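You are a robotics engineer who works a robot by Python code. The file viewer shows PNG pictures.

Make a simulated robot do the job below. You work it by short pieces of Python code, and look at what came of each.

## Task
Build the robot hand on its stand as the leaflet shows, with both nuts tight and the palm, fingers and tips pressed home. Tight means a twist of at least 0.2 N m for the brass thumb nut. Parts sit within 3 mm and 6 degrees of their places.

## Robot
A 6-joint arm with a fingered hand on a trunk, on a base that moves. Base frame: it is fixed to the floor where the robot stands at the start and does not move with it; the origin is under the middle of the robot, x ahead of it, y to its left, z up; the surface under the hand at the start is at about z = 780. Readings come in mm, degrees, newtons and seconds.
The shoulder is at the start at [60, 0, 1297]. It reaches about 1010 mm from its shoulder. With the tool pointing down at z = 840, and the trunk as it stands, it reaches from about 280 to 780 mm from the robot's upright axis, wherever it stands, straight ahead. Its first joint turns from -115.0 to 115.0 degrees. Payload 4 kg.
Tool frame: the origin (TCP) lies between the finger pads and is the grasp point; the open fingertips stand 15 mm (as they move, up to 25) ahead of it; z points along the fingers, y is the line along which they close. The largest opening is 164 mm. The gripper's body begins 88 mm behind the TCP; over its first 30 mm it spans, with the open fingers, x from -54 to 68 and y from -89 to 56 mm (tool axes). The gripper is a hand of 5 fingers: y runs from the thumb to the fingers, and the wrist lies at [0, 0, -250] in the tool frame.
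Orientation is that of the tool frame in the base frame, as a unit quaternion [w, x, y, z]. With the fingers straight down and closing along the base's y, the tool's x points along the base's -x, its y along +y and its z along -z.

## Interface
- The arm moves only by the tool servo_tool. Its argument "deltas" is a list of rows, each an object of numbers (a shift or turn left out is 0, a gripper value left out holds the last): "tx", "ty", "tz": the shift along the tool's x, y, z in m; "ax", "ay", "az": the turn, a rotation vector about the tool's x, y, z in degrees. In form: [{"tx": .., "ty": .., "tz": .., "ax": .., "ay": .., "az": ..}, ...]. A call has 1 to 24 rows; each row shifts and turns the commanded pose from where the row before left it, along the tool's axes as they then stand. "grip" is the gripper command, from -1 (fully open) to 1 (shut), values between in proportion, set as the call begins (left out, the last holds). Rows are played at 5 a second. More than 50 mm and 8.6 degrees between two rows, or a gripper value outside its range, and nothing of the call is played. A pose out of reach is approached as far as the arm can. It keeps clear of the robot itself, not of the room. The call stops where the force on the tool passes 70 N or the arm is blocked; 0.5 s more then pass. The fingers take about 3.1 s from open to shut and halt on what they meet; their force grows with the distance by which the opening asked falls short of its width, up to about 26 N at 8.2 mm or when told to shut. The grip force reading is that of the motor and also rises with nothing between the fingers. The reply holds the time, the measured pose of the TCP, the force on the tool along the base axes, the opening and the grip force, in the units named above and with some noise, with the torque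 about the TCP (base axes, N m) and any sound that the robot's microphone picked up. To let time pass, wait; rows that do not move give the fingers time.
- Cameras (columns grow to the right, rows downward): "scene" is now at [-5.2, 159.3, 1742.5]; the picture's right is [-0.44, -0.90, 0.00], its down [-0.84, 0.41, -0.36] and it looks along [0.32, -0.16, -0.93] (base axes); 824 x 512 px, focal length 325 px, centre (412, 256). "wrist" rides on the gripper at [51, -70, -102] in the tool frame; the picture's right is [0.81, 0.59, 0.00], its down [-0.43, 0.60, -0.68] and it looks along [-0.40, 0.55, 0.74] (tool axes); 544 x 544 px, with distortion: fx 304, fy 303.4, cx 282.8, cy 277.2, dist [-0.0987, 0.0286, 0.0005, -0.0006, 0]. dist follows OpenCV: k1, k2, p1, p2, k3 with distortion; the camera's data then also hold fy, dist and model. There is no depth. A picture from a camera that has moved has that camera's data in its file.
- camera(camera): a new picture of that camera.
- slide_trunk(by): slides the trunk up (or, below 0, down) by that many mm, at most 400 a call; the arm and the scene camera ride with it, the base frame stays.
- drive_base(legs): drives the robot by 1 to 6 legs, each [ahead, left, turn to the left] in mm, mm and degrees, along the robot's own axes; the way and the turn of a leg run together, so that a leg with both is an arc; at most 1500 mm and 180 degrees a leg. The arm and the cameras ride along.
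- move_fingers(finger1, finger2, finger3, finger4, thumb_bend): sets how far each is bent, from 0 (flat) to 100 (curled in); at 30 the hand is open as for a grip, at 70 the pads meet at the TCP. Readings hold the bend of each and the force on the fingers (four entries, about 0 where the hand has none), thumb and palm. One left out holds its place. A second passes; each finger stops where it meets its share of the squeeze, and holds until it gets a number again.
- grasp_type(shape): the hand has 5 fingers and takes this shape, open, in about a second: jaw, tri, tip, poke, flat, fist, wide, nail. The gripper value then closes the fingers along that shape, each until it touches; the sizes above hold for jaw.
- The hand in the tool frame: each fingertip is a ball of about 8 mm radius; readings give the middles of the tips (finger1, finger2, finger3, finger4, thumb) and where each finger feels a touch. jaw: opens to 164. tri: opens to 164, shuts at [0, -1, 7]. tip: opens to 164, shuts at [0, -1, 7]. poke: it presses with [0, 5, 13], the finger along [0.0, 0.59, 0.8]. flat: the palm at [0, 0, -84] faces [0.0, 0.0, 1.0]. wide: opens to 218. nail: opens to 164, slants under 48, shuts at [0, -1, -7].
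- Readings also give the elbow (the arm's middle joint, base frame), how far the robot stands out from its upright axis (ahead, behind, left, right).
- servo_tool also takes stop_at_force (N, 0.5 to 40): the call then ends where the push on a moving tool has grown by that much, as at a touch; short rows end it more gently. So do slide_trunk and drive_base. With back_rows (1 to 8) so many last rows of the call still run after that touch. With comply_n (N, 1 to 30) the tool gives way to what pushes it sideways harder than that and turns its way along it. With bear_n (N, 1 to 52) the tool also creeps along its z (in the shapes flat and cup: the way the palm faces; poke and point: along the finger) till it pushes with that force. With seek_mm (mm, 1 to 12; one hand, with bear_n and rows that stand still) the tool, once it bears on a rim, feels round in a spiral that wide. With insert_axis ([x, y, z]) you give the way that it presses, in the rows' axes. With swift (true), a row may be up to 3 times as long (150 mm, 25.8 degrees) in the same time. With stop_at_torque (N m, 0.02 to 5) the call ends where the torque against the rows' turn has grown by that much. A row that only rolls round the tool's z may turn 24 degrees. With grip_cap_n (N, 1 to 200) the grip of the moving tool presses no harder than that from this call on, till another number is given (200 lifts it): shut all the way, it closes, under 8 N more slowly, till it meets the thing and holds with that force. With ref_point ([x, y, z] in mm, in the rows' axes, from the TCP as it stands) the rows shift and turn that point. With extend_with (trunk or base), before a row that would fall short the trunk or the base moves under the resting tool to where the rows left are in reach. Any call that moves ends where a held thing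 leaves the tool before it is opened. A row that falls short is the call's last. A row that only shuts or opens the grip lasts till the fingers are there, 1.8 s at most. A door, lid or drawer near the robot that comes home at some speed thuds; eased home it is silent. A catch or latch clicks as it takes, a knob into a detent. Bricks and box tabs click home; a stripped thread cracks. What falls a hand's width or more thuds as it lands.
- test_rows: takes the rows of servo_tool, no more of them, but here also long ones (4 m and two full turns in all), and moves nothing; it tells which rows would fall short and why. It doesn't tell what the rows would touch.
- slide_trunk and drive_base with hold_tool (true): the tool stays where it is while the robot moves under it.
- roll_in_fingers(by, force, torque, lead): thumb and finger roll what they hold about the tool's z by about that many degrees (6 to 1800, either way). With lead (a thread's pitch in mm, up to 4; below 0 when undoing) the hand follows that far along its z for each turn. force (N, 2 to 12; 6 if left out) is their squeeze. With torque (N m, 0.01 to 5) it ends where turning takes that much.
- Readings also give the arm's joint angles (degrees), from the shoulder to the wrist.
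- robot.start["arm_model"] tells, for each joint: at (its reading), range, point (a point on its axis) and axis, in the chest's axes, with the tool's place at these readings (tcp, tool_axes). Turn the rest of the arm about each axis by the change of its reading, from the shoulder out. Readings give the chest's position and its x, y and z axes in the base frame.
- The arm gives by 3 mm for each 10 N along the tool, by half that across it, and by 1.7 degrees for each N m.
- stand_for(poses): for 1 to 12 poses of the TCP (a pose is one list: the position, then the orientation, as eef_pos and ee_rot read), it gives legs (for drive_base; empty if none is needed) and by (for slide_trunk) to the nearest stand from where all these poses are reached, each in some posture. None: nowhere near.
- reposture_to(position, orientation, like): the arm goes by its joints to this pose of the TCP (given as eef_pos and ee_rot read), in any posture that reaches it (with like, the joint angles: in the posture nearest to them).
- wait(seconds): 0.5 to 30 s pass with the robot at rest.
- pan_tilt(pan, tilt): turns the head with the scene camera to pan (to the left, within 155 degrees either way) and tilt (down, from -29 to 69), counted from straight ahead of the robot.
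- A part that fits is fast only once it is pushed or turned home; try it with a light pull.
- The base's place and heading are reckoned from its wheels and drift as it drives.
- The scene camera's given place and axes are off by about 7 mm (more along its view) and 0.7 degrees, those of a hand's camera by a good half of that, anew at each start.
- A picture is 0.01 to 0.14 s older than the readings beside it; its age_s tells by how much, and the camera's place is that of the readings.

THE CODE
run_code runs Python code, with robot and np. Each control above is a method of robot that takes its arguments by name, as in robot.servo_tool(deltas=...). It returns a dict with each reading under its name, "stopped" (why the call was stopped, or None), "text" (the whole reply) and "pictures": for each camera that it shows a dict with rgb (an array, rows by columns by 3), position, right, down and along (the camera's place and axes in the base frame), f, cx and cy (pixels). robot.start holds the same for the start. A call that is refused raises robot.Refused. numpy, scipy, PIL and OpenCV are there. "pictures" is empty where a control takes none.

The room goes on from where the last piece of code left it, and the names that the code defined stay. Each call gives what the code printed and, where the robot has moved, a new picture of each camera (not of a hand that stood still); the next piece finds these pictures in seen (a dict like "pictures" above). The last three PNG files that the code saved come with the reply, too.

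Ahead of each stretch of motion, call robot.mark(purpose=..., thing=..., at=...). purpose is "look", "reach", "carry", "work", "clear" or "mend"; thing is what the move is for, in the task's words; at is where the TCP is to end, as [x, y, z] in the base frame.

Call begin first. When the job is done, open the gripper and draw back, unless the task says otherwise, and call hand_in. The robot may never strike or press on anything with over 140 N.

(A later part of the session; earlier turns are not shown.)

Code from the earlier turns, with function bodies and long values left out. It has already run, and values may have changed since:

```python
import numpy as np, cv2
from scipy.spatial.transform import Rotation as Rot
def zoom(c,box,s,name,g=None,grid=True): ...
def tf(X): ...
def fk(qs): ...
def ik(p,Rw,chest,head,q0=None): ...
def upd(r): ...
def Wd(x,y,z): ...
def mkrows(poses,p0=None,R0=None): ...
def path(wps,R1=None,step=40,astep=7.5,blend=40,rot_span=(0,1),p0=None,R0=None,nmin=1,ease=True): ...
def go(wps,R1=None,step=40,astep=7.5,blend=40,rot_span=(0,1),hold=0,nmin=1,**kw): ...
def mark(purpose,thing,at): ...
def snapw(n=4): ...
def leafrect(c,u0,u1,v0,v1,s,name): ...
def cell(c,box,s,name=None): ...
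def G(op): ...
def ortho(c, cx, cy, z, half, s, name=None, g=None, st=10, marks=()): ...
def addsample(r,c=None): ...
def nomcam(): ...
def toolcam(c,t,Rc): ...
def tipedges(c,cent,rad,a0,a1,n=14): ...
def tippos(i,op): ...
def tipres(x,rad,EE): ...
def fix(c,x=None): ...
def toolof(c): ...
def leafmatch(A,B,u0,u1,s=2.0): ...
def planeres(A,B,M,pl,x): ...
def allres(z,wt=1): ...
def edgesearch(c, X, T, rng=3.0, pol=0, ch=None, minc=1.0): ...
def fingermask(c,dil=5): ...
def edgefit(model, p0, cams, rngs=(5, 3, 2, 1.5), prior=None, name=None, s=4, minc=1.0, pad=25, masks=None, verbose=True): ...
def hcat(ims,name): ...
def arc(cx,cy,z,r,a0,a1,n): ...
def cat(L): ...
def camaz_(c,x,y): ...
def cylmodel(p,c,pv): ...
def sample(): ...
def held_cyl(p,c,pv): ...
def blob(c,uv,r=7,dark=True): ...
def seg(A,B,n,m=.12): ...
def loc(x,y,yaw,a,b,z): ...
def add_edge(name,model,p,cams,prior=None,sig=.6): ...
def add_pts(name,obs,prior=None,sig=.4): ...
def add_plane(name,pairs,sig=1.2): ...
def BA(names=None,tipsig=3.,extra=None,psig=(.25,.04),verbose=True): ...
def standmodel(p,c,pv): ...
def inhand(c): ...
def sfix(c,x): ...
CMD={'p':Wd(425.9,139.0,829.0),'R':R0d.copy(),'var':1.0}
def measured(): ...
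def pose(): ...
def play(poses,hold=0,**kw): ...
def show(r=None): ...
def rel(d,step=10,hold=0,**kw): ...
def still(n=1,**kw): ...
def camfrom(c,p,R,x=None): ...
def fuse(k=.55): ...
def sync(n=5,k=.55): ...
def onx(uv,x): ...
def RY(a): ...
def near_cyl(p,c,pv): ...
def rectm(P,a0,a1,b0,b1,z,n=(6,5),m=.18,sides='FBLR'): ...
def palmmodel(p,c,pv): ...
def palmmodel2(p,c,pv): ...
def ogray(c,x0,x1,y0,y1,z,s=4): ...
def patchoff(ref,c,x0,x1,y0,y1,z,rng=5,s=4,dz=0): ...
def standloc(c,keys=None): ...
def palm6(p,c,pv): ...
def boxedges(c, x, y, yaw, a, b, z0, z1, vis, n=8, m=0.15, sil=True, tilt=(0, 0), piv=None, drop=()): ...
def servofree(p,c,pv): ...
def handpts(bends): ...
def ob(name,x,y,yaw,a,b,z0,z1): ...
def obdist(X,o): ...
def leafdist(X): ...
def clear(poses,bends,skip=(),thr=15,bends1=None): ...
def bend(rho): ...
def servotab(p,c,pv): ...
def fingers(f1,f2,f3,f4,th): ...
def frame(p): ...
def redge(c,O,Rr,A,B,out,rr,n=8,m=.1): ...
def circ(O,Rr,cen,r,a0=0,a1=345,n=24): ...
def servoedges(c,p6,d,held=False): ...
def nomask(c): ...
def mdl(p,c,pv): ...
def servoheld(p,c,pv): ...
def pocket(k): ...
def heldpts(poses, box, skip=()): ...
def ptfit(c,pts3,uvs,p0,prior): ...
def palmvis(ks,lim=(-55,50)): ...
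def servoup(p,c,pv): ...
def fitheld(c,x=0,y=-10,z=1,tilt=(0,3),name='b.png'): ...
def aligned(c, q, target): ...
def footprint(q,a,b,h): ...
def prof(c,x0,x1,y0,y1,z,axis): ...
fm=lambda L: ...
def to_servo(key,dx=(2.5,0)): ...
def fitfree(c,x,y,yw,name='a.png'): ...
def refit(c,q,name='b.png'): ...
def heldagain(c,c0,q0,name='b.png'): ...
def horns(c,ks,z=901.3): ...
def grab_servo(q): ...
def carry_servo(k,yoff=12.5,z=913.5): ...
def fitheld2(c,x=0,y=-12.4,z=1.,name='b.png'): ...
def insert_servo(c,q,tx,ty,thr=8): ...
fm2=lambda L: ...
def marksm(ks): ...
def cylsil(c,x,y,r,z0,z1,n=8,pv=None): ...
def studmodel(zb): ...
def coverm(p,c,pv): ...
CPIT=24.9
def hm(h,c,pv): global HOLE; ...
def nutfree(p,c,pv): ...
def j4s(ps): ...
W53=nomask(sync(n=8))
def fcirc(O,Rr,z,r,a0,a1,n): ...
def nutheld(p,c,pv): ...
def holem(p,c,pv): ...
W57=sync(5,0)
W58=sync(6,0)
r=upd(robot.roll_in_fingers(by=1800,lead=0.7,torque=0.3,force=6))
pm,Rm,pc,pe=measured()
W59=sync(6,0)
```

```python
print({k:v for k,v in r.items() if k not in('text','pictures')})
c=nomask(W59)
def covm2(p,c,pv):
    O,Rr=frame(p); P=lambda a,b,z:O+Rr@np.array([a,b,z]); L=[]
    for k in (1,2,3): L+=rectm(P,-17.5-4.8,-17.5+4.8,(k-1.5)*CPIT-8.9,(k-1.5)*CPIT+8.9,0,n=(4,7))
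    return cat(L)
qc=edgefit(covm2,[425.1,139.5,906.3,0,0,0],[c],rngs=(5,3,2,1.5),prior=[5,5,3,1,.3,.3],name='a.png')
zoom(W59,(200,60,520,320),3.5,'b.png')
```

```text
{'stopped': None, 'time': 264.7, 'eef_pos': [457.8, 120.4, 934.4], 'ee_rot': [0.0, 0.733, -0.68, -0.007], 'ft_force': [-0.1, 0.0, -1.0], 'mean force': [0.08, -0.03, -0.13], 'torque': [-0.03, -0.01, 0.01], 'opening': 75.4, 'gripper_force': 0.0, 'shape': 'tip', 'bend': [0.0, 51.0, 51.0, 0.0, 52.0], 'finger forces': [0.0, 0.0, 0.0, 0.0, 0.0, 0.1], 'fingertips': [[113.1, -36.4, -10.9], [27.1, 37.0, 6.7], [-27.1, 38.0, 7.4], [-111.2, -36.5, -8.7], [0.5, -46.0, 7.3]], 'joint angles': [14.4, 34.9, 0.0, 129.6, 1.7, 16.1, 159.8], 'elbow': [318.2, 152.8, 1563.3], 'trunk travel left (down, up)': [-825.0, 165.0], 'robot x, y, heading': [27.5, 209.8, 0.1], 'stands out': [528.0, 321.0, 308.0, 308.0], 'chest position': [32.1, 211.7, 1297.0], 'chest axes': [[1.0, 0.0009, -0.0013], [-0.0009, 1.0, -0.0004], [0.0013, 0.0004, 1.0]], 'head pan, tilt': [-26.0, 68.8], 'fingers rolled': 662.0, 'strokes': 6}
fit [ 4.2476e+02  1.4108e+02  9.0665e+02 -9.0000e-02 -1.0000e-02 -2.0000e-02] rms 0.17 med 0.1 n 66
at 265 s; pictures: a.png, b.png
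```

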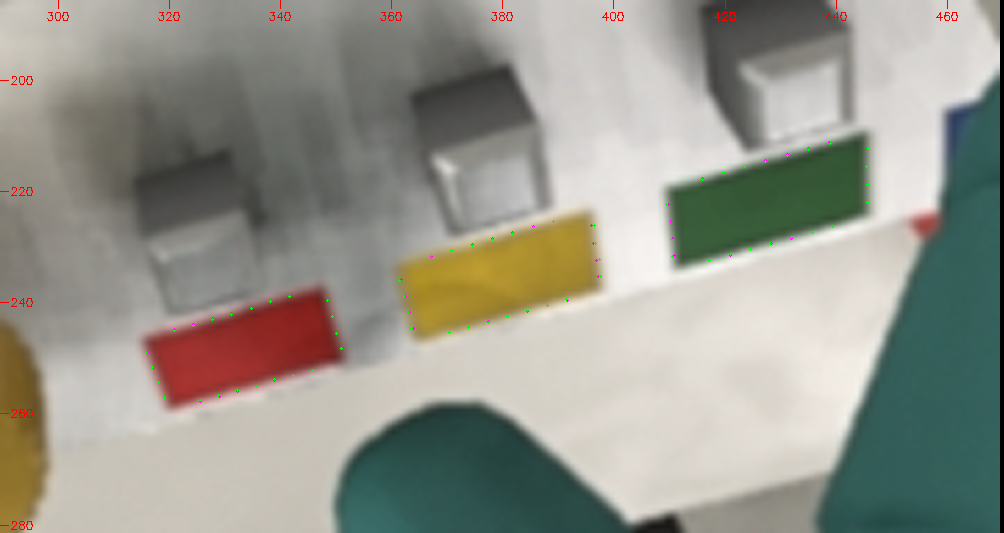

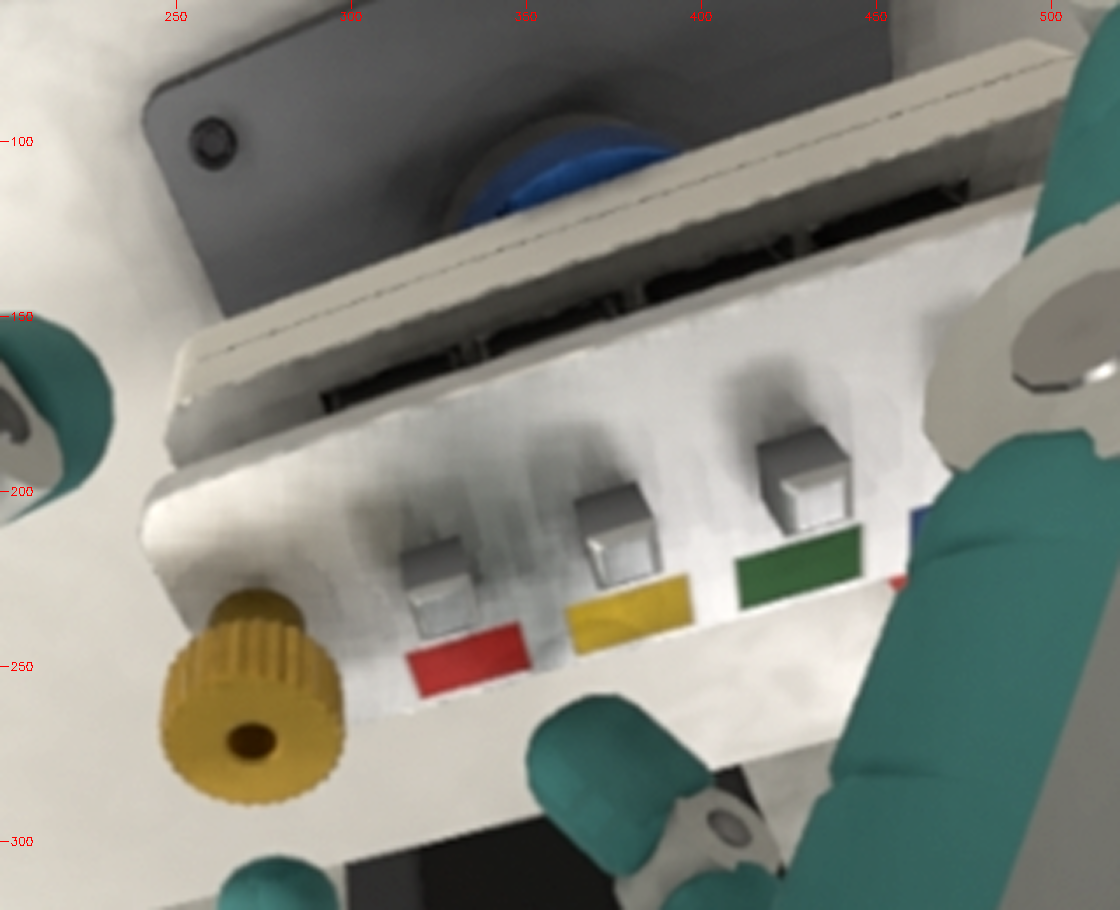

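```python
def nutfull(p,c,pv):
    x,y,zt,R_,r_,h=p; az=camaz_(c,pv[0],pv[1])
    return cat([arc(x,y,zt-h,r_,az-55,az+55,14),arc(x,y,zt-10,R_,az-80,az+80,22),arc(x,y,zt,R_,az+95,az+265,24)])
q=edgefit(nutfull,[425.2,206.85,931.5,12,7,24.5],[c],rngs=(4,3,2,1.5),prior=[.05,.05,5,1,1,.05],name='a.png')
q=edgefit(nutfull,[425.2,206.85,931.5,12,7,24.5],[c],rngs=(4,3,2,1.5),prior=[3,3,5,.02,.02,.05])
q=edgefit(nutfull,[271.5,119.6,804.5,12,7,24.5],[nomask(W53)],rngs=(4,3,2,1.5),prior=[3,3,.02,1,1,.05],name='b.png')
print(robot.start['arm_model'])
```

```text
fit [425.19 206.37 931.97  12.15   7.26  24.5 ] rms 0.24 med 0.12 n 60
fit [426.06 205.86 933.07  12.     7.    24.5 ] rms 0.19 med 0.1 n 60
fit [271.44 119.56 804.5   11.88   7.19  24.5 ] rms 0.29 med 0.16 n 58
{'at': [36.14, 24.94, 0.0, 116.11, -0.01, 38.95, -126.13], 'range': [[-112.0, 112.0], [-18.0, 155.0], [0.0, 0.0], [2.0, 147.0], [-164.0, 164.0], [-81.0, 81.0], [-172.0, 172.0]], 'point': [[58.7, 0.2, -99.6], [58.6, 0.3, 0.4], [94.6, -26.0, 96.4], [207.0, -108.3, 304.0], [297.2, -174.1, 228.0], [436.9, -276.1, 14.4], [437.0, -276.1, -55.6]], 'axis': [[0.0011, -0.0002, -1.0], [0.5898, 0.8076, 0.0005], [0.0, 0.0, 0.0], [0.5898, 0.8076, 0.0005], [0.5085, -0.3709, -0.7771], [0.5897, 0.8076, 0.0004], [0.001, -0.0002, -1.0]], 'slides': [False, False, False, False, False, False, False], 'tcp': [437.2, -276.1, -235.6], 'tool_axes': [[-1.0, 0.0, -0.001], [0.0, 1.0, -0.0002], [0.001, -0.0002, -1.0]]}
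at 265 s; pictures: a.png, b.png
```

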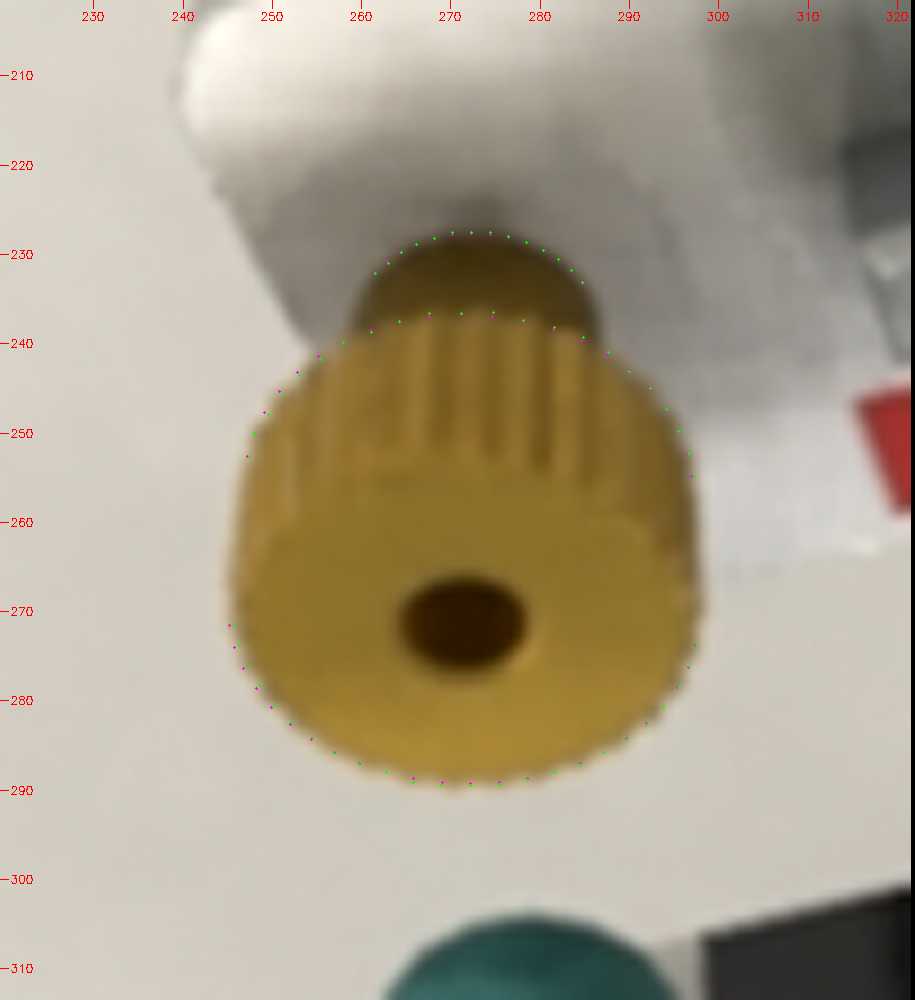

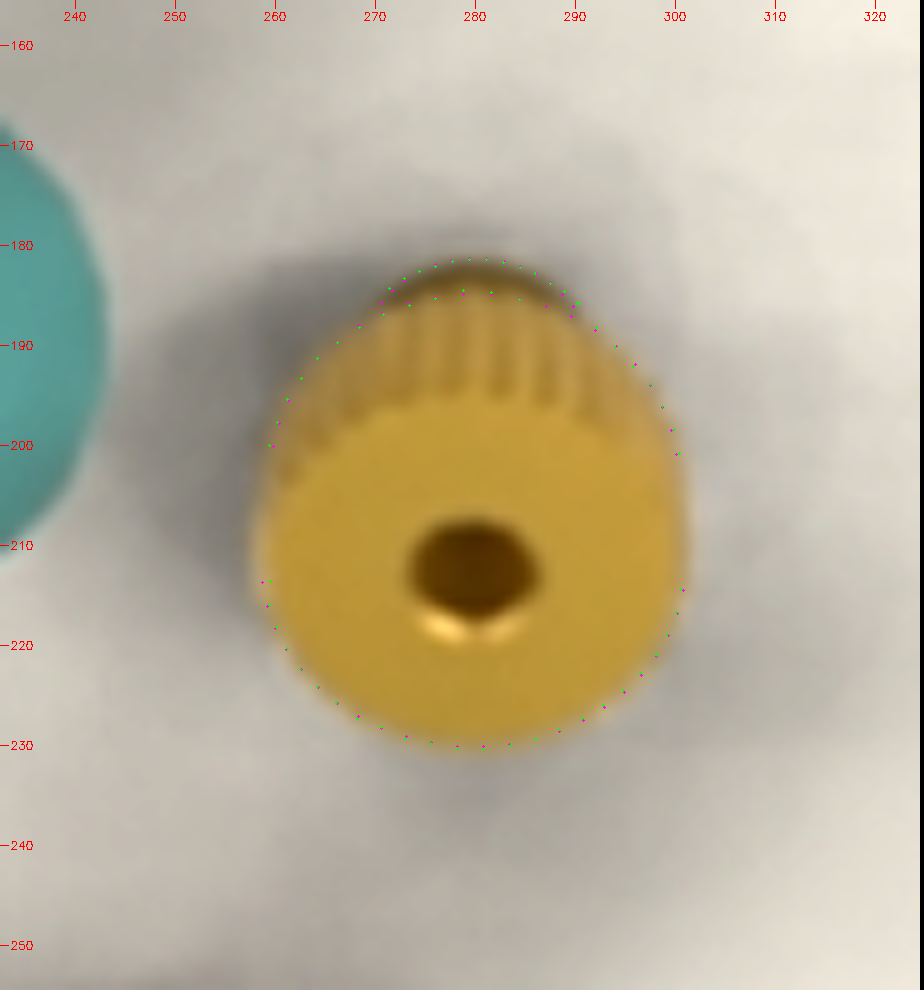

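```python
def yawof(R):
    v=tf(R[:,1]); return np.degrees(np.arctan2(v[1],v[0]))
def roll(deg,step=24,pre=(),hold=0,**kw):
    rows=mkrows(list(pre)) if len(pre) else []
    p0,R0=(pre[-1] if len(pre) else pose())
    n=int(np.ceil(abs(deg)/step)); rows+=[dict(az=deg/n) for i in range(n)]+[dict(tx=0.) for i in range(hold)]
    assert len(rows)<=24
    r=upd(robot.servo_tool(deltas=rows,**kw)); pm,Rm,pc,pe=measured()
    if r['stopped']:
        M=R0.T@Rm; a=np.arctan2(M[1,0],M[0,0]); CMD['p'],CMD['R']=p0.copy(),R0@Rot.from_rotvec([0,0,a]).as_matrix()
    else: CMD['p'],CMD['R']=p0.copy(),R0@Rot.from_rotvec([0,0,np.radians(deg)]).as_matrix()
    show(r); return r
y0=yawof(pose()[1]); print(y0)
mark('work','brass thumb nut',Wd(425.5,206.1,933.2))
r=roll(-300,pre=[(Wd(425.5,206.1,933.2),RY(y0+5))],hold=1,grip=G(36))
W60=sync(6,.5); nomask(W60)
print(tf(pose()[0]),yawof(pose()[1]))
q=edgefit(nutfull,[425.3,206,932,12,7.1,24.5],[W60],rngs=(4,3,2,1.5),prior=[3,3,.7,.05,.05,.05],name='a.png')
```

```text
-165.2422975681234
t 268.2 cmd [425.5 206.1 933.2] cam-cmd [-0.4  1.3 -0.3] eef-cmd [-0.7  0.3 -0.3] rot [-0.36 -0.06 -0.34] 
   F [-0.2 -0.3 -0.5] T [ 0.01 -0.01 -0.02] open 35.3 gf 0.0 ff [0.0, 0.0, 0.1, 0.0, 0.0, 0.0] J [13.5, 34.8, 0.0, 130.3, 1.2, 15.1, -144.2] []
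[425.22413977 206.50205681 933.04981475] 139.9261151921561
fit [425.42 205.31 933.14  12.     7.11  24.5 ] rms 0.46 med 0.29 n 59
at 268 s; pictures: scene, wrist, a.png
```

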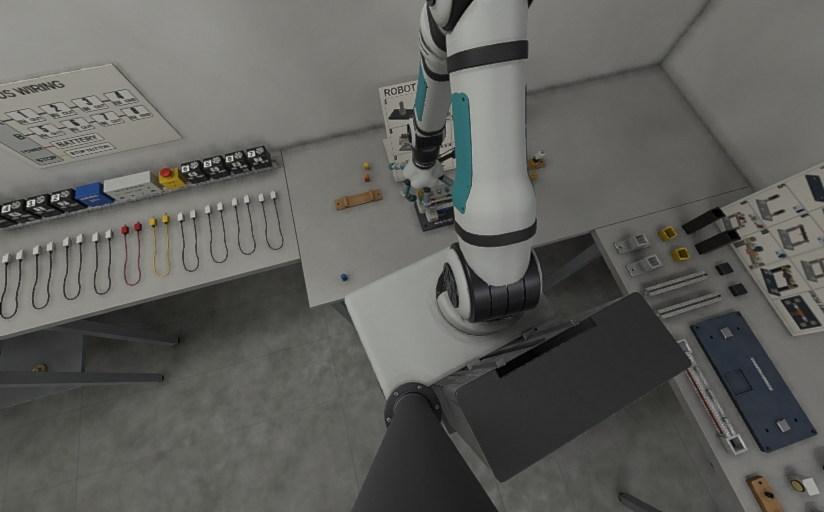

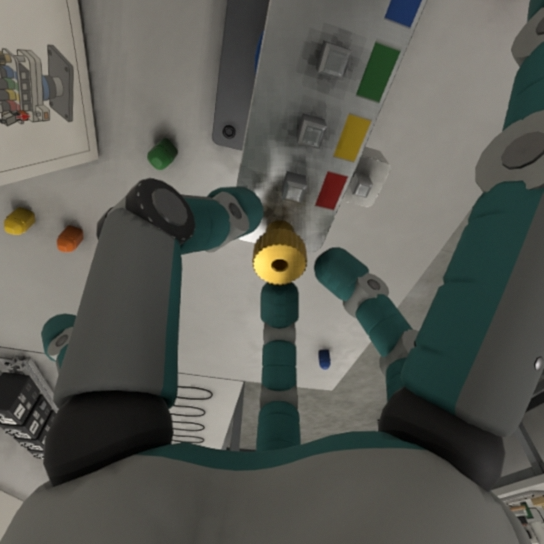

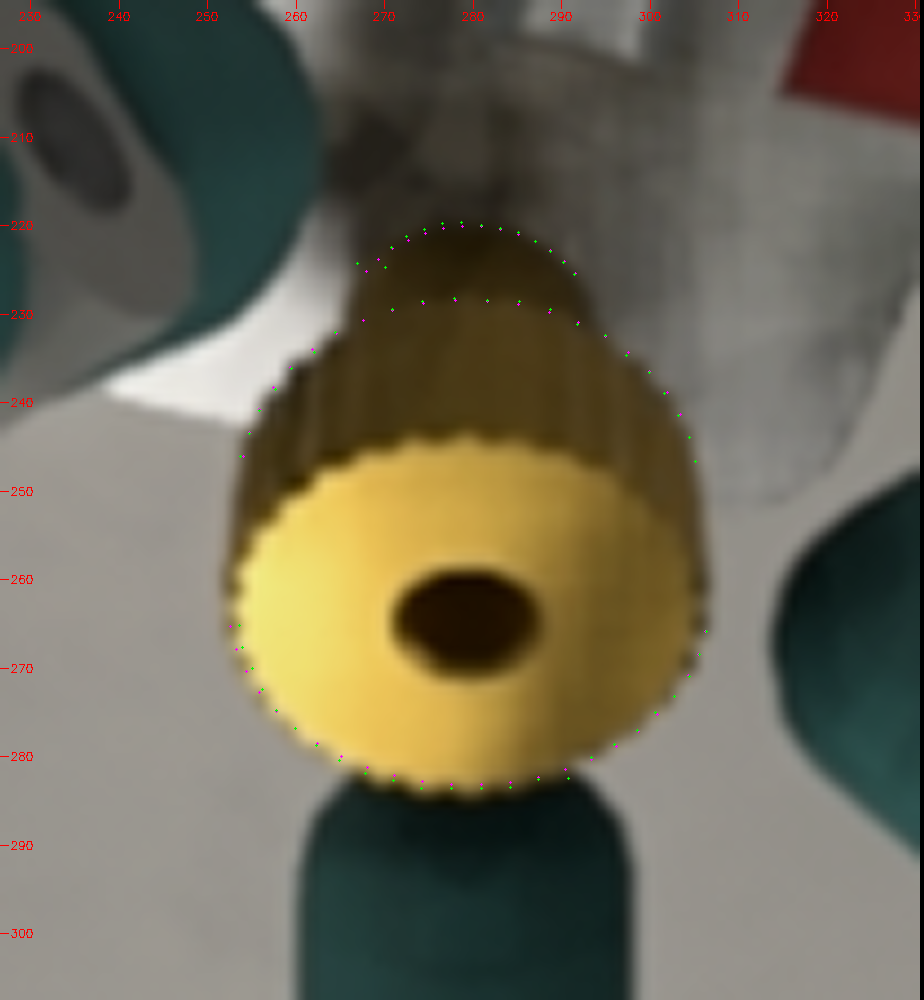

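```python
r=still(4,grip=1,grip_cap_n=16); print(r['fingertips'])
r=roll(300,step=15,hold=0,stop_at_torque=0.25); print(r['text'])
```

```text
t 270.3 cmd [425.2 206.5 933. ] cam-cmd [-0.6  1.4  0.1] eef-cmd [-0.9 -1.4  0.8] rot [-0.25 -0.06 -0.  ] 
   F [-0.3  0.9  0. ] T [ 0.    0.   -0.04] open 20.4 gf 15.6 ff [0.0, 9.2, 9.0, 0.0, 14.2, 0.1] J [13.5, 34.8, 0.0, 130.5, 1.3, 15.0, -144.2] ['mean force: [-0.23, 0.6, 0.1]']
[[92.8, -31.5, 3.0], [9.9, 14.2, 6.1], [-9.5, 12.5, 6.7], [-97.4, -31.2, 1.4], [0.3, -17.7, 6.0]]
t 275.0 cmd [425.2 206.5 933. ] cam-cmd [ 4.9 -2.4  0. ] eef-cmd [ 5.8 -2.6  0.1] rot [-0.1   0.41  0.  ] 
   F [ 4.6 -4.9  0. ] T [-0.01  0.02  0.25] open 20.1 gf 16.0 ff [0.1, 5.2, 16.4, 0.1, 12.1, 0.0] J [13.6, 34.9, 0.0, 129.9, 0.2, 14.8, 95.1] ['stopped in row 17: the torque grew by the amount asked; the commanded pose is now the measured one']
time: 275.0
eef_pos: [461.0, 121.9, 933.1]
ee_rot: [0.0, 0.987, -0.163, 0.002]
ft_force: [3.6, -5.7, 0.0]
torque: [-0.01, 0.02, 0.25]
opening: 20.1
gripper_force: 16.0
shape: tip
bend: [26.0, 68.0, 65.0, 19.0, 65.0]
finger forces: [0.1, 5.2, 16.4, 0.1, 12.1, 0.0]
fingertips: [[89.7, -29.0, 4.5], [8.1, 12.5, 5.6], [-7.7, 16.8, 6.9], [-97.4, -31.2, 1.4], [-0.2, -16.9, 5.7]]
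touch: [-, [3.7, 7.6, 4.8], [-7.7, 12.3, 6.3], -, [-1.0, -12.6, 5.9]]
joint angles: [13.6, 34.9, 0.0, 129.9, 0.2, 14.8, 95.1]
elbow: [320.3, 155.3, 1563.6]
joints allow a turn about the tool's z of: [70.0, -270.0]
trunk travel left (down, up): [-825.0, 165.0]
robot x, y, heading: [27.3, 209.7, 0.1]
stands out: [534.0, 321.0, 308.0, 308.0]
chest position: [32.6, 210.0, 1296.9]
chest axes: [[1.0, 0.0009, -0.0016], [-0.0009, 1.0, 0.0001], [0.0016, -0.0001, 1.0]]
head pan, tilt: [-26.0, 68.8]
stopped in row 17: the torque grew by the amount asked; the commanded pose is now the measured one
at 275 s; pictures: scene, wrist
```

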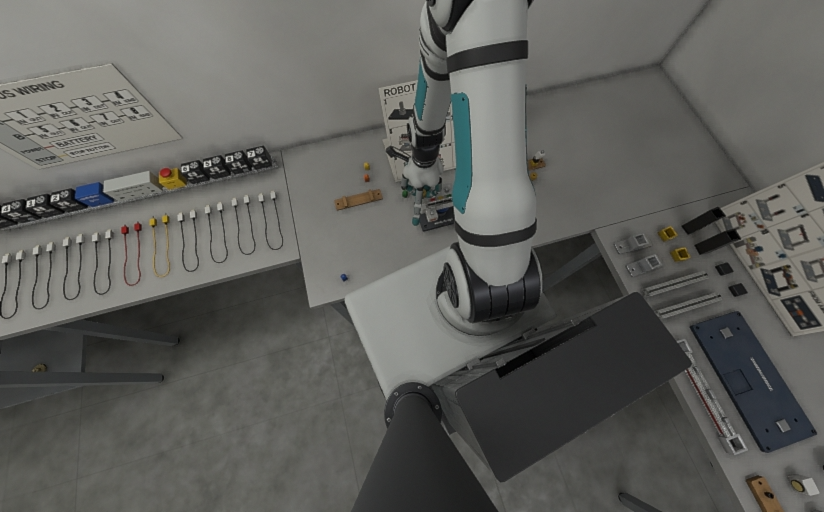

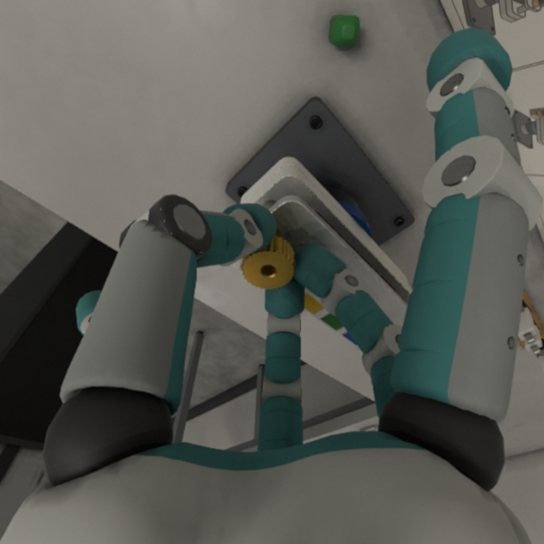

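```python
rr=robot.camera(camera='wrist'); print([k for k in rr if k!='pictures'])
CMD['p'],CMD['R']=measured()[:2]
W61=nomask(sync(6,0))
q=edgefit(nutheld,[425.3,206,931.5,0,0],[W61],rngs=(4,3,2,1.5),prior=[3,3,3,.1,.1],name='a.png')
print(tf(pose()[0]),yawof(pose()[1]))
```

```text
['stopped', 'text', 'taken']
fit [ 4.2560e+02  2.0603e+02  9.3355e+02  0.0000e+00 -1.0000e-02] rms 0.42 med 0.2 n 48
[430.61642935 203.96639074 933.09903225] -98.32210414302698
at 275 s; pictures: a.png
```

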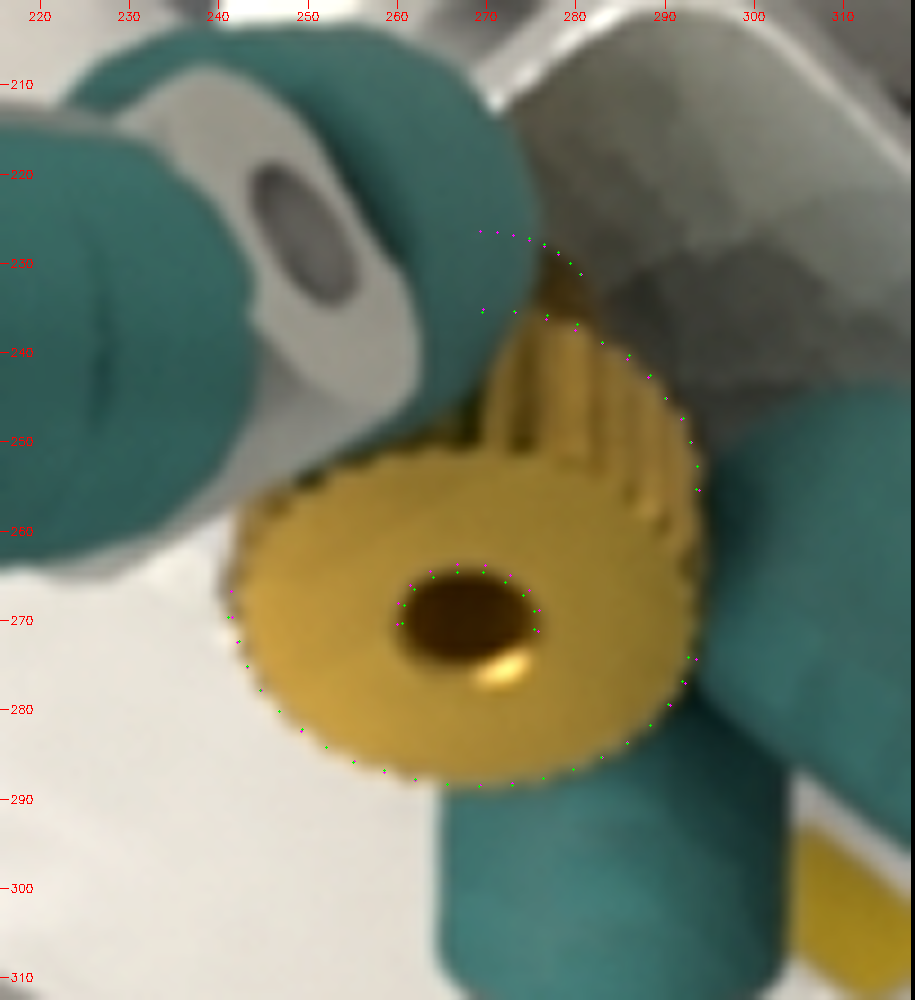

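```python
def relcam(c,q,ref):
    O,Rr=frame(q); O2,R2=frame(ref); D=R2@Rr.T; d=dict(c)
    d['position']=O2+D@(np.array(c['position'])-O)
    for k in('right','down','along'): d[k]=D@np.array(c[k])
    return d
CREF=[425.1,140.05,906.3,0,0,0]
def covk(ks):
    def m(p,c,pv):
        O,Rr=frame(p); P=lambda a,b,z:O+Rr@np.array([a,b,z]); L=[]
        for k in ks: L+=rectm(P,-17.5-4.8,-17.5+4.8,(k-1.5)*CPIT-8.9,(k-1.5)*CPIT+8.9,0,n=(4,7))
        return cat(L)
    return m
qa=edgefit(covk((1,2,3)),CREF,[W59],rngs=(5,3,2,1.5),prior=[5,5,3,1,.3,.3]); qb=edgefit(covk((1,2,3)),CREF,[W60],rngs=(5,3,2,1.5),prior=[5,5,3,1,.3,.3])
A=relcam(W59,qa,CREF);B=relcam(W60,qb,CREF)
def nutf2(p,c,pv):
    x,y,zt,R_,r_,h,hh=p; az=camaz_(c,pv[0],pv[1])
    return cat([arc(x,y,zt-h,r_,az-60,az+60,14),arc(x,y,zt-hh,R_,az-80,az+80,22),arc(x,y,zt,R_,az+95,az+265,24),arc(x,y,zt,3.4,0,340,14)])
q=edgefit(nutf2,[425.5,205.8,932,12,7.1,24.5,10],[A,B],rngs=(4,3,2,1.5),prior=[3,3,5,1,1,3,3],name='a.png')
print('foot',q[2]-q[5])
```

```text
fit [ 4.2475e+02  1.4108e+02  9.0666e+02 -1.0000e-01 -1.0000e-02 -2.0000e-02] rms 0.17 med 0.1 n 66
fit [ 4.2525e+02  1.4097e+02  9.0689e+02 -3.0000e-01 -4.0000e-02  3.0000e-02] rms 0.24 med 0.2 n 66
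fit [424.72 205.64 931.34  11.98   7.19  25.41  11.01] rms 0.41 med 0.21 n 145
foot 905.9267686297956
at 275 s; pictures: a.png
```

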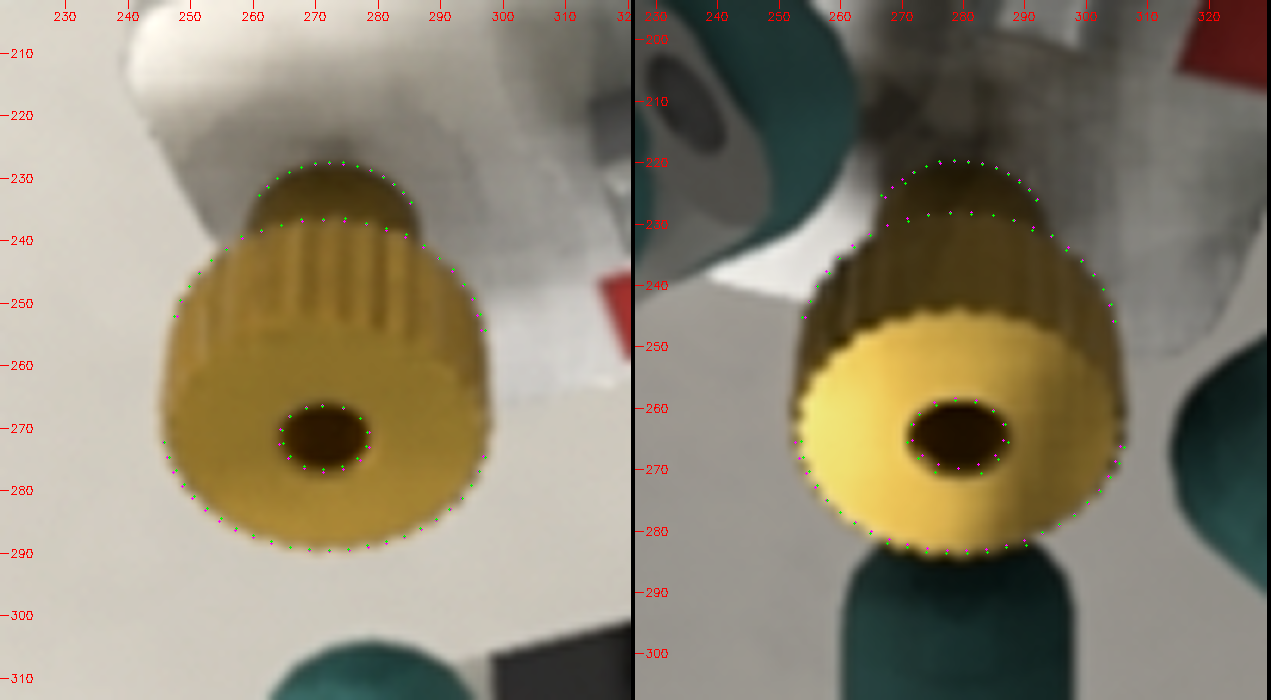

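```python
r=still(3,grip=1,grip_cap_n=26); print(r['fingertips'],r['touch'])
r=roll(21,step=3,hold=0,stop_at_torque=0.1); print(r['fingertips'],r['touch'])
```

```text
t 276.1 cmd [430.6 204.  933.1] cam-cmd [ 2.   1.3 -0.2] eef-cmd [ 1.9 -0.5  0.5] rot [0.03 0.06 0.36] 
   F [ 6.9 -6.4  0.2] T [-0.07 -0.02  0.06] open 20.4 gf 26.1 ff [0.0, 6.5, 24.3, 0.0, 22.5, 0.1] J [13.6, 35.0, 0.0, 129.8, -0.1, 14.7, 95.7] ['mean force: [4.38, -7.09, -0.21]']
[[89.8, -29.1, 4.5], [5.1, 11.9, 4.1], [-10.3, 15.2, 7.2], [-97.4, -31.2, 1.4], [-0.4, -15.8, 5.2]] [None, [1.4, 7.7, 3.3], [-9.0, 11.3, 7.4], None, [-1.9, -11.9, 4.9]]
t 277.3 cmd [430.6 204.  933.1] cam-cmd [ 3.4 -0.2 -0.7] eef-cmd [ 2.9 -1.6  0.5] rot [-0.35  0.44  0.  ] 
   F [ 3.2 -6.4 -0.8] T [-0.08 -0.04  0.17] open 20.8 gf 25.9 ff [0.0, 3.3, 25.1, 0.1, 21.9, 0.0] J [13.6, 35.1, 0.0, 129.6, -1.6, 14.6, 104.0] ['stopped in row 4: the torque grew by the amount asked; the commanded pose is now the measured one']
[[89.8, -29.1, 4.5], [4.7, 11.6, 3.7], [-8.2, 16.2, 6.8], [-98.2, -31.2, 1.7], [-0.4, -15.8, 5.2]] [None, [2.0, 6.7, 3.9], [-9.9, 11.3, 6.8], None, [-2.0, -10.6, 4.9]]
at 277 s; pictures: scene, wrist
```

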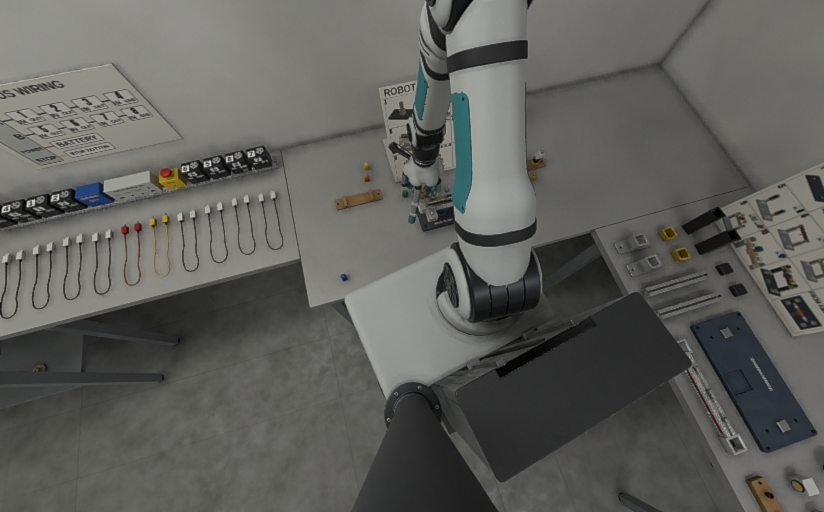

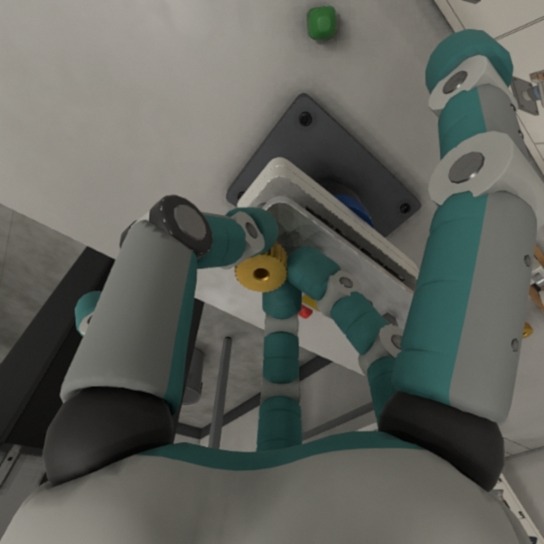

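```python
mark('mend','brass thumb nut',Wd(425.3,206,933.2))
CMD['p'],CMD['R']=measured()[:2]
fingers(55,58,58,54,58)
fuse(.6); y0=yawof(pose()[1]); print(tf(pose()[0]),y0)
r=roll(-72,pre=[(Wd(425.3,206.0,933.2),RY(y0+6))],hold=1)
W62=nomask(sync(6,.5)); print(tf(pose()[0]),yawof(pose()[1]))
q=edgefit(nutf2,[425.3,206,931.7,12,7.2,25.2,11],[W62],rngs=(4,3,2,1.5),prior=[3,3,.3,.05,.05,.05,.05],name='a.png')
```

```text
t 278.6 cmd [433.7 203.1 933. ] cam-cmd [-0.8  1.6  0.2] eef-cmd [-2.3  0.5  0.3] rot [ 0.1 -0.2 -0. ] 
   F [-0.3 -0.8 -0.5] T [-0.05  0.02  0.01] open 38.4 gf 0.2 ff [0.0, 0.0, 0.0, 0.0, 0.0, 0.2] J [13.5, 35.0, 0.0, 129.7, -1.1, 14.7, 103.7] ['mean force: [0.25, -1.64, 0.07]']
    [47.0, 58.0, 57.0, 36.0, 57.0] [[50.4, -15.9, 11.6], [19.6, 29.0, 5.9], [-20.4, 28.4, 6.7], [-71.7, -24.3, 13.1], [-0.2, -33.9, 7.5]] None
[432.81621034 203.73896964 933.12276506] -105.5093769471183
t 280.2 cmd [425.3 206.  933.2] cam-cmd [-0.2  0.9 -0.9] eef-cmd [-0.2  0.   1.6] rot [ 0.28  0.17 -0.32] 
   F [-0.2  0.9  0.6] T [ 0.   -0.01  0.  ] open 28.1 gf 0.0 ff [0.0, 0.0, 0.0, 0.0, 0.0, 0.1] J [13.6, 34.7, 0.0, 130.6, 1.4, 14.9, 22.9] []
[425.20450751 206.23712663 933.38085659] -27.351446267798277
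fit [426.12 204.51 931.71  12.01   7.2   25.2   11.  ] rms 0.27 med 0.19 n 73
at 280 s; pictures: scene, wrist, a.png
```

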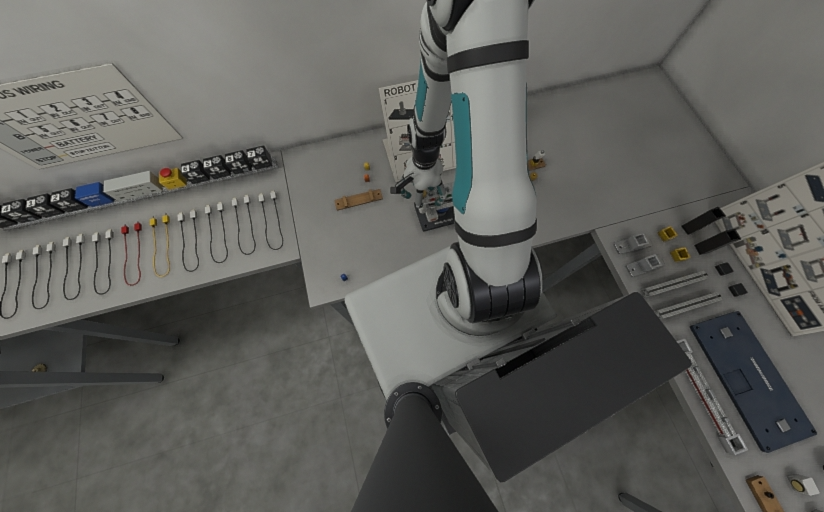

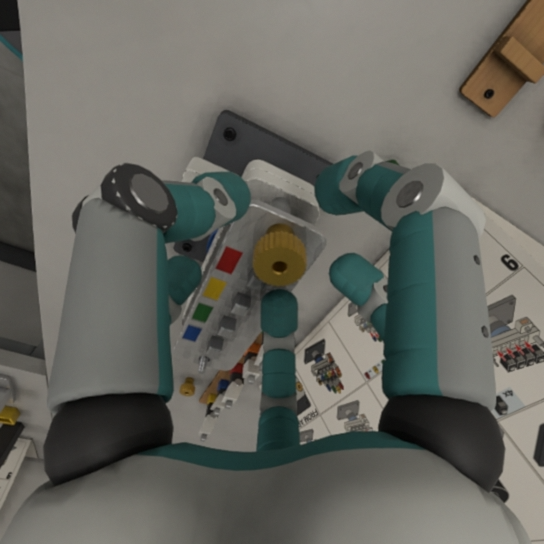

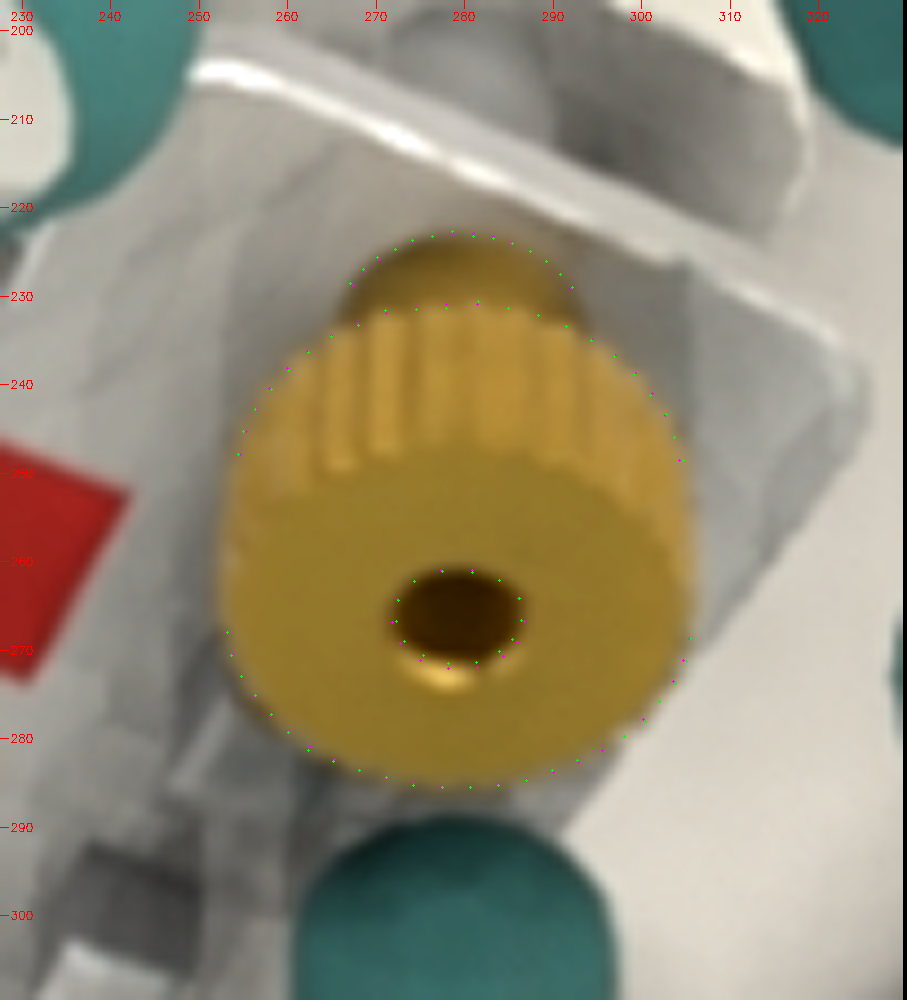

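```python
mark('work','brass thumb nut',Wd(425.3,206,933.2))
r=fingers(69,69,69,69,69)
```

```text
t 281.5 cmd [425.2 206.2 933.4] cam-cmd [-5.7  1.4  0.8] eef-cmd [-4.3  1.9  1.2] rot [ 0.29 -0.05 -0.02] 
   F [-6.2  4.8  1. ] T [-0.   -0.04  0.03] open 3.3 gf 14.0 ff [1.9, 4.1, 6.4, 0.0, 15.8, 0.1] J [13.4, 34.6, 0.0, 130.8, 1.3, 14.9, 23.2] ['mean force: [-1.82, 1.62, 0.57]']
    [64.0, 61.0, 61.0, 61.0, 70.0] [[16.3, -5.6, 9.3], [13.2, 17.6, 10.9], [-11.6, 17.8, 12.2], [-22.4, -7.0, 10.8], [0.6, -13.0, 9.5]] [[10.9, -1.2, 8.5], [7.6, 13.7, 10.5], [-9.4, 14.5, 12.3], None, [0.1, -7.3, 9.3]]
at 281 s; pictures: scene, wrist
```

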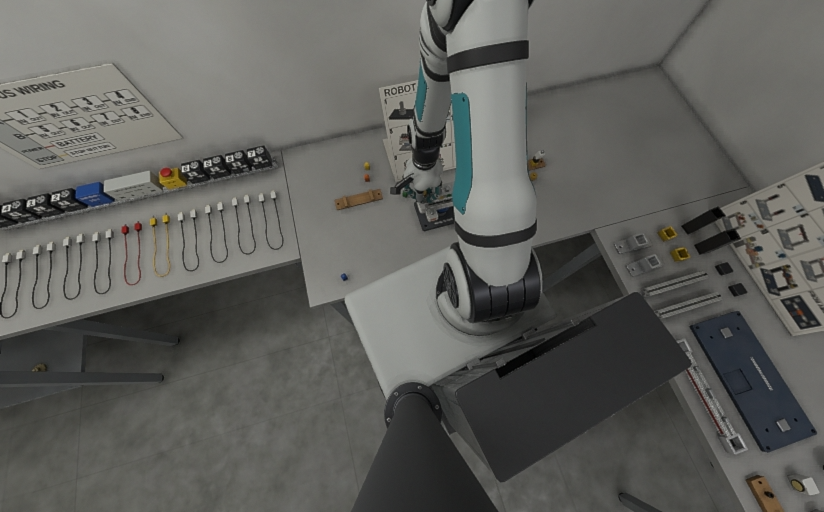

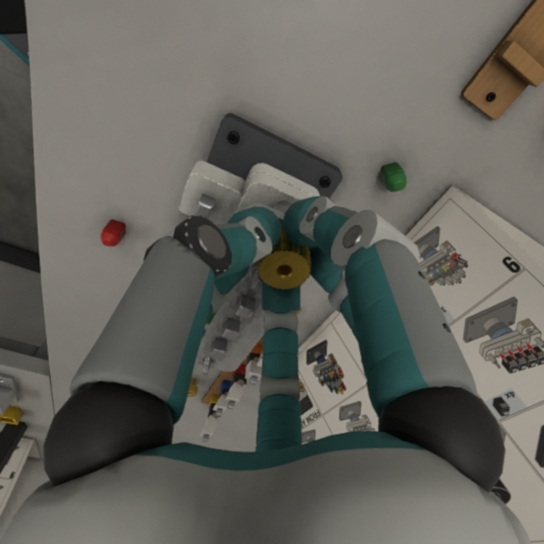

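```python
r=fingers(67,67,67,67,66)
r=still(2); print(r['bend'],r['fingertips'],r['touch'])
```

```text
t 282.6 cmd [425.2 206.2 933.4] cam-cmd [-2.6  2.3 -0.9] eef-cmd [-1.8  0.8 -1.1] rot [ 0.21  0.13 -0.03] 
   F [-3.1  1.8  0.4] T [0.04 0.02 0.  ] open 8.3 gf 11.8 ff [3.6, 4.6, 7.4, 7.6, 0.1, 0.1] J [13.5, 34.9, 0.0, 130.5, 1.4, 14.8, 23.0] ['mean force: [-3.55, 3.34, 0.12]']
    [65.0, 63.0, 62.0, 65.0, 65.0] [[16.0, -6.0, 7.0], [11.6, 14.7, 11.4], [-11.5, 16.0, 11.0], [-15.8, -7.1, 8.4], [0.3, -23.4, 8.8]] [[11.5, -2.3, 7.0], [7.1, 11.8, 8.9], [-10.9, 12.5, 9.4], [-12.7, -2.9, 7.7], None]
t 283.4 cmd [425.2 206.2 933.4] cam-cmd [-1.3  2.7 -1.4] eef-cmd [-2.   0.5  0.1] rot [0.38 0.11 0.  ] 
   F [-4.7  3.7 -0.7] T [ 0.05  0.02 -0.02] open 6.3 gf 14.6 ff [7.3, 4.5, 7.5, 9.1, 0.0, 0.0] J [13.5, 34.8, 0.0, 130.5, 1.6, 15.0, 22.9] ['mean force: [-2.8, 2.37, -0.21]']
[65.0, 63.0, 62.0, 64.0, 66.0] [[14.9, -5.0, 8.1], [11.6, 14.7, 11.4], [-13.5, 15.9, 11.3], [-16.9, -5.9, 9.2], [-0.6, -21.2, 9.5]] [[10.0, -1.8, 8.2], [6.7, 12.3, 10.0], [-10.2, 13.2, 10.1], [-12.8, -4.2, 9.2], None]
at 283 s; pictures: scene, wrist
```

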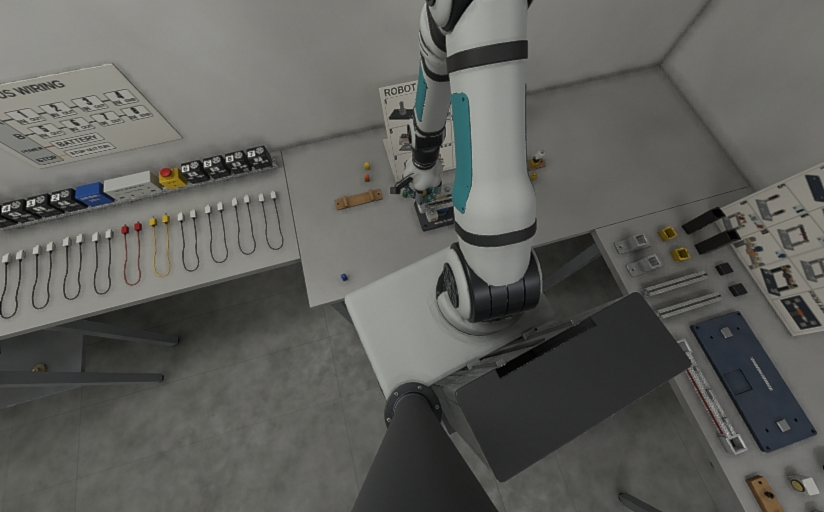

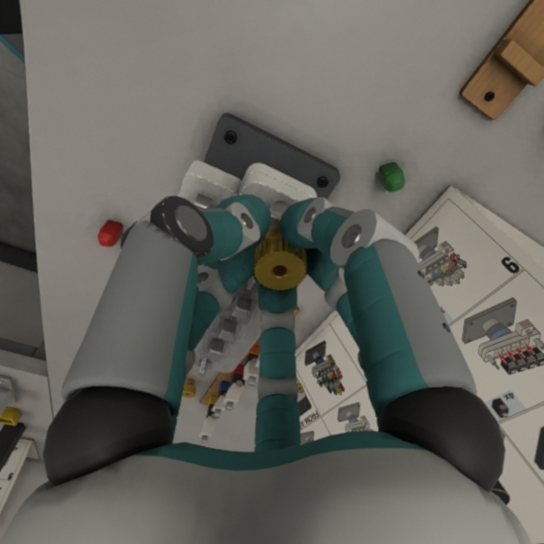

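```python
r=upd(robot.move_fingers(thumb_bend=68.5)); show(r); print(r['bend'],r['fingertips'],r['touch'])
r=roll(96,step=6,hold=0,stop_at_torque=0.3); print(r['bend'],r['fingertips'],r['touch'])
```

```text
t 284.7 cmd [425.2 206.2 933.4] cam-cmd [-1.   2.5 -1.7] eef-cmd [-1.7  0.4 -0.2] rot [ 0.38  0.13 -0.01] 
   F [-3.   3.   0.5] T [0.08 0.03 0.04] open 2.7 gf 12.1 ff [4.0, 3.6, 5.9, 6.6, 4.8, 0.0] J [13.5, 34.9, 0.0, 130.5, 1.7, 14.9, 22.8] ['mean force: [-3.55, 4.39, 0.09]']
[65.0, 63.0, 62.0, 64.0, 66.0] [[14.7, -6.3, 8.0], [11.6, 14.7, 11.4], [-12.9, 15.6, 10.2], [-15.5, -7.6, 9.7], [-0.5, -15.5, 6.6]] [[10.0, -2.8, 8.2], [6.9, 10.9, 8.7], [-12.5, 13.4, 10.1], [-12.1, -4.2, 8.9], [-0.5, -9.7, 6.9]]
t 286.1 cmd [425.2 206.2 933.4] cam-cmd [-1.5  1.8 -2. ] eef-cmd [-1.3  2.  -0.4] rot [ 0.15  0.1  -0.  ] 
   F [-1.   2.1 -0.3] T [ 0.03 -0.01  0.3 ] open 2.8 gf 13.3 ff [3.9, 2.7, 8.4, 5.1, 6.6, 0.1] J [13.3, 34.8, 0.0, 130.6, 1.4, 14.6, 42.5] ['stopped in row 5: the torque grew by the amount asked; the commanded pose is now the measured one']
[65.0, 63.0, 63.0, 64.0, 68.0] [[14.7, -6.3, 8.0], [12.5, 14.3, 11.8], [-6.0, 20.1, 8.5], [-18.2, -6.5, 8.9], [0.0, -16.7, 8.2]] [[10.4, -3.6, 7.6], [8.4, 10.6, 8.2], [-11.1, 19.8, 13.2], [-12.1, -3.6, 8.3], [0.2, -9.8, 8.2]]
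at 286 s; pictures: scene, wrist
```

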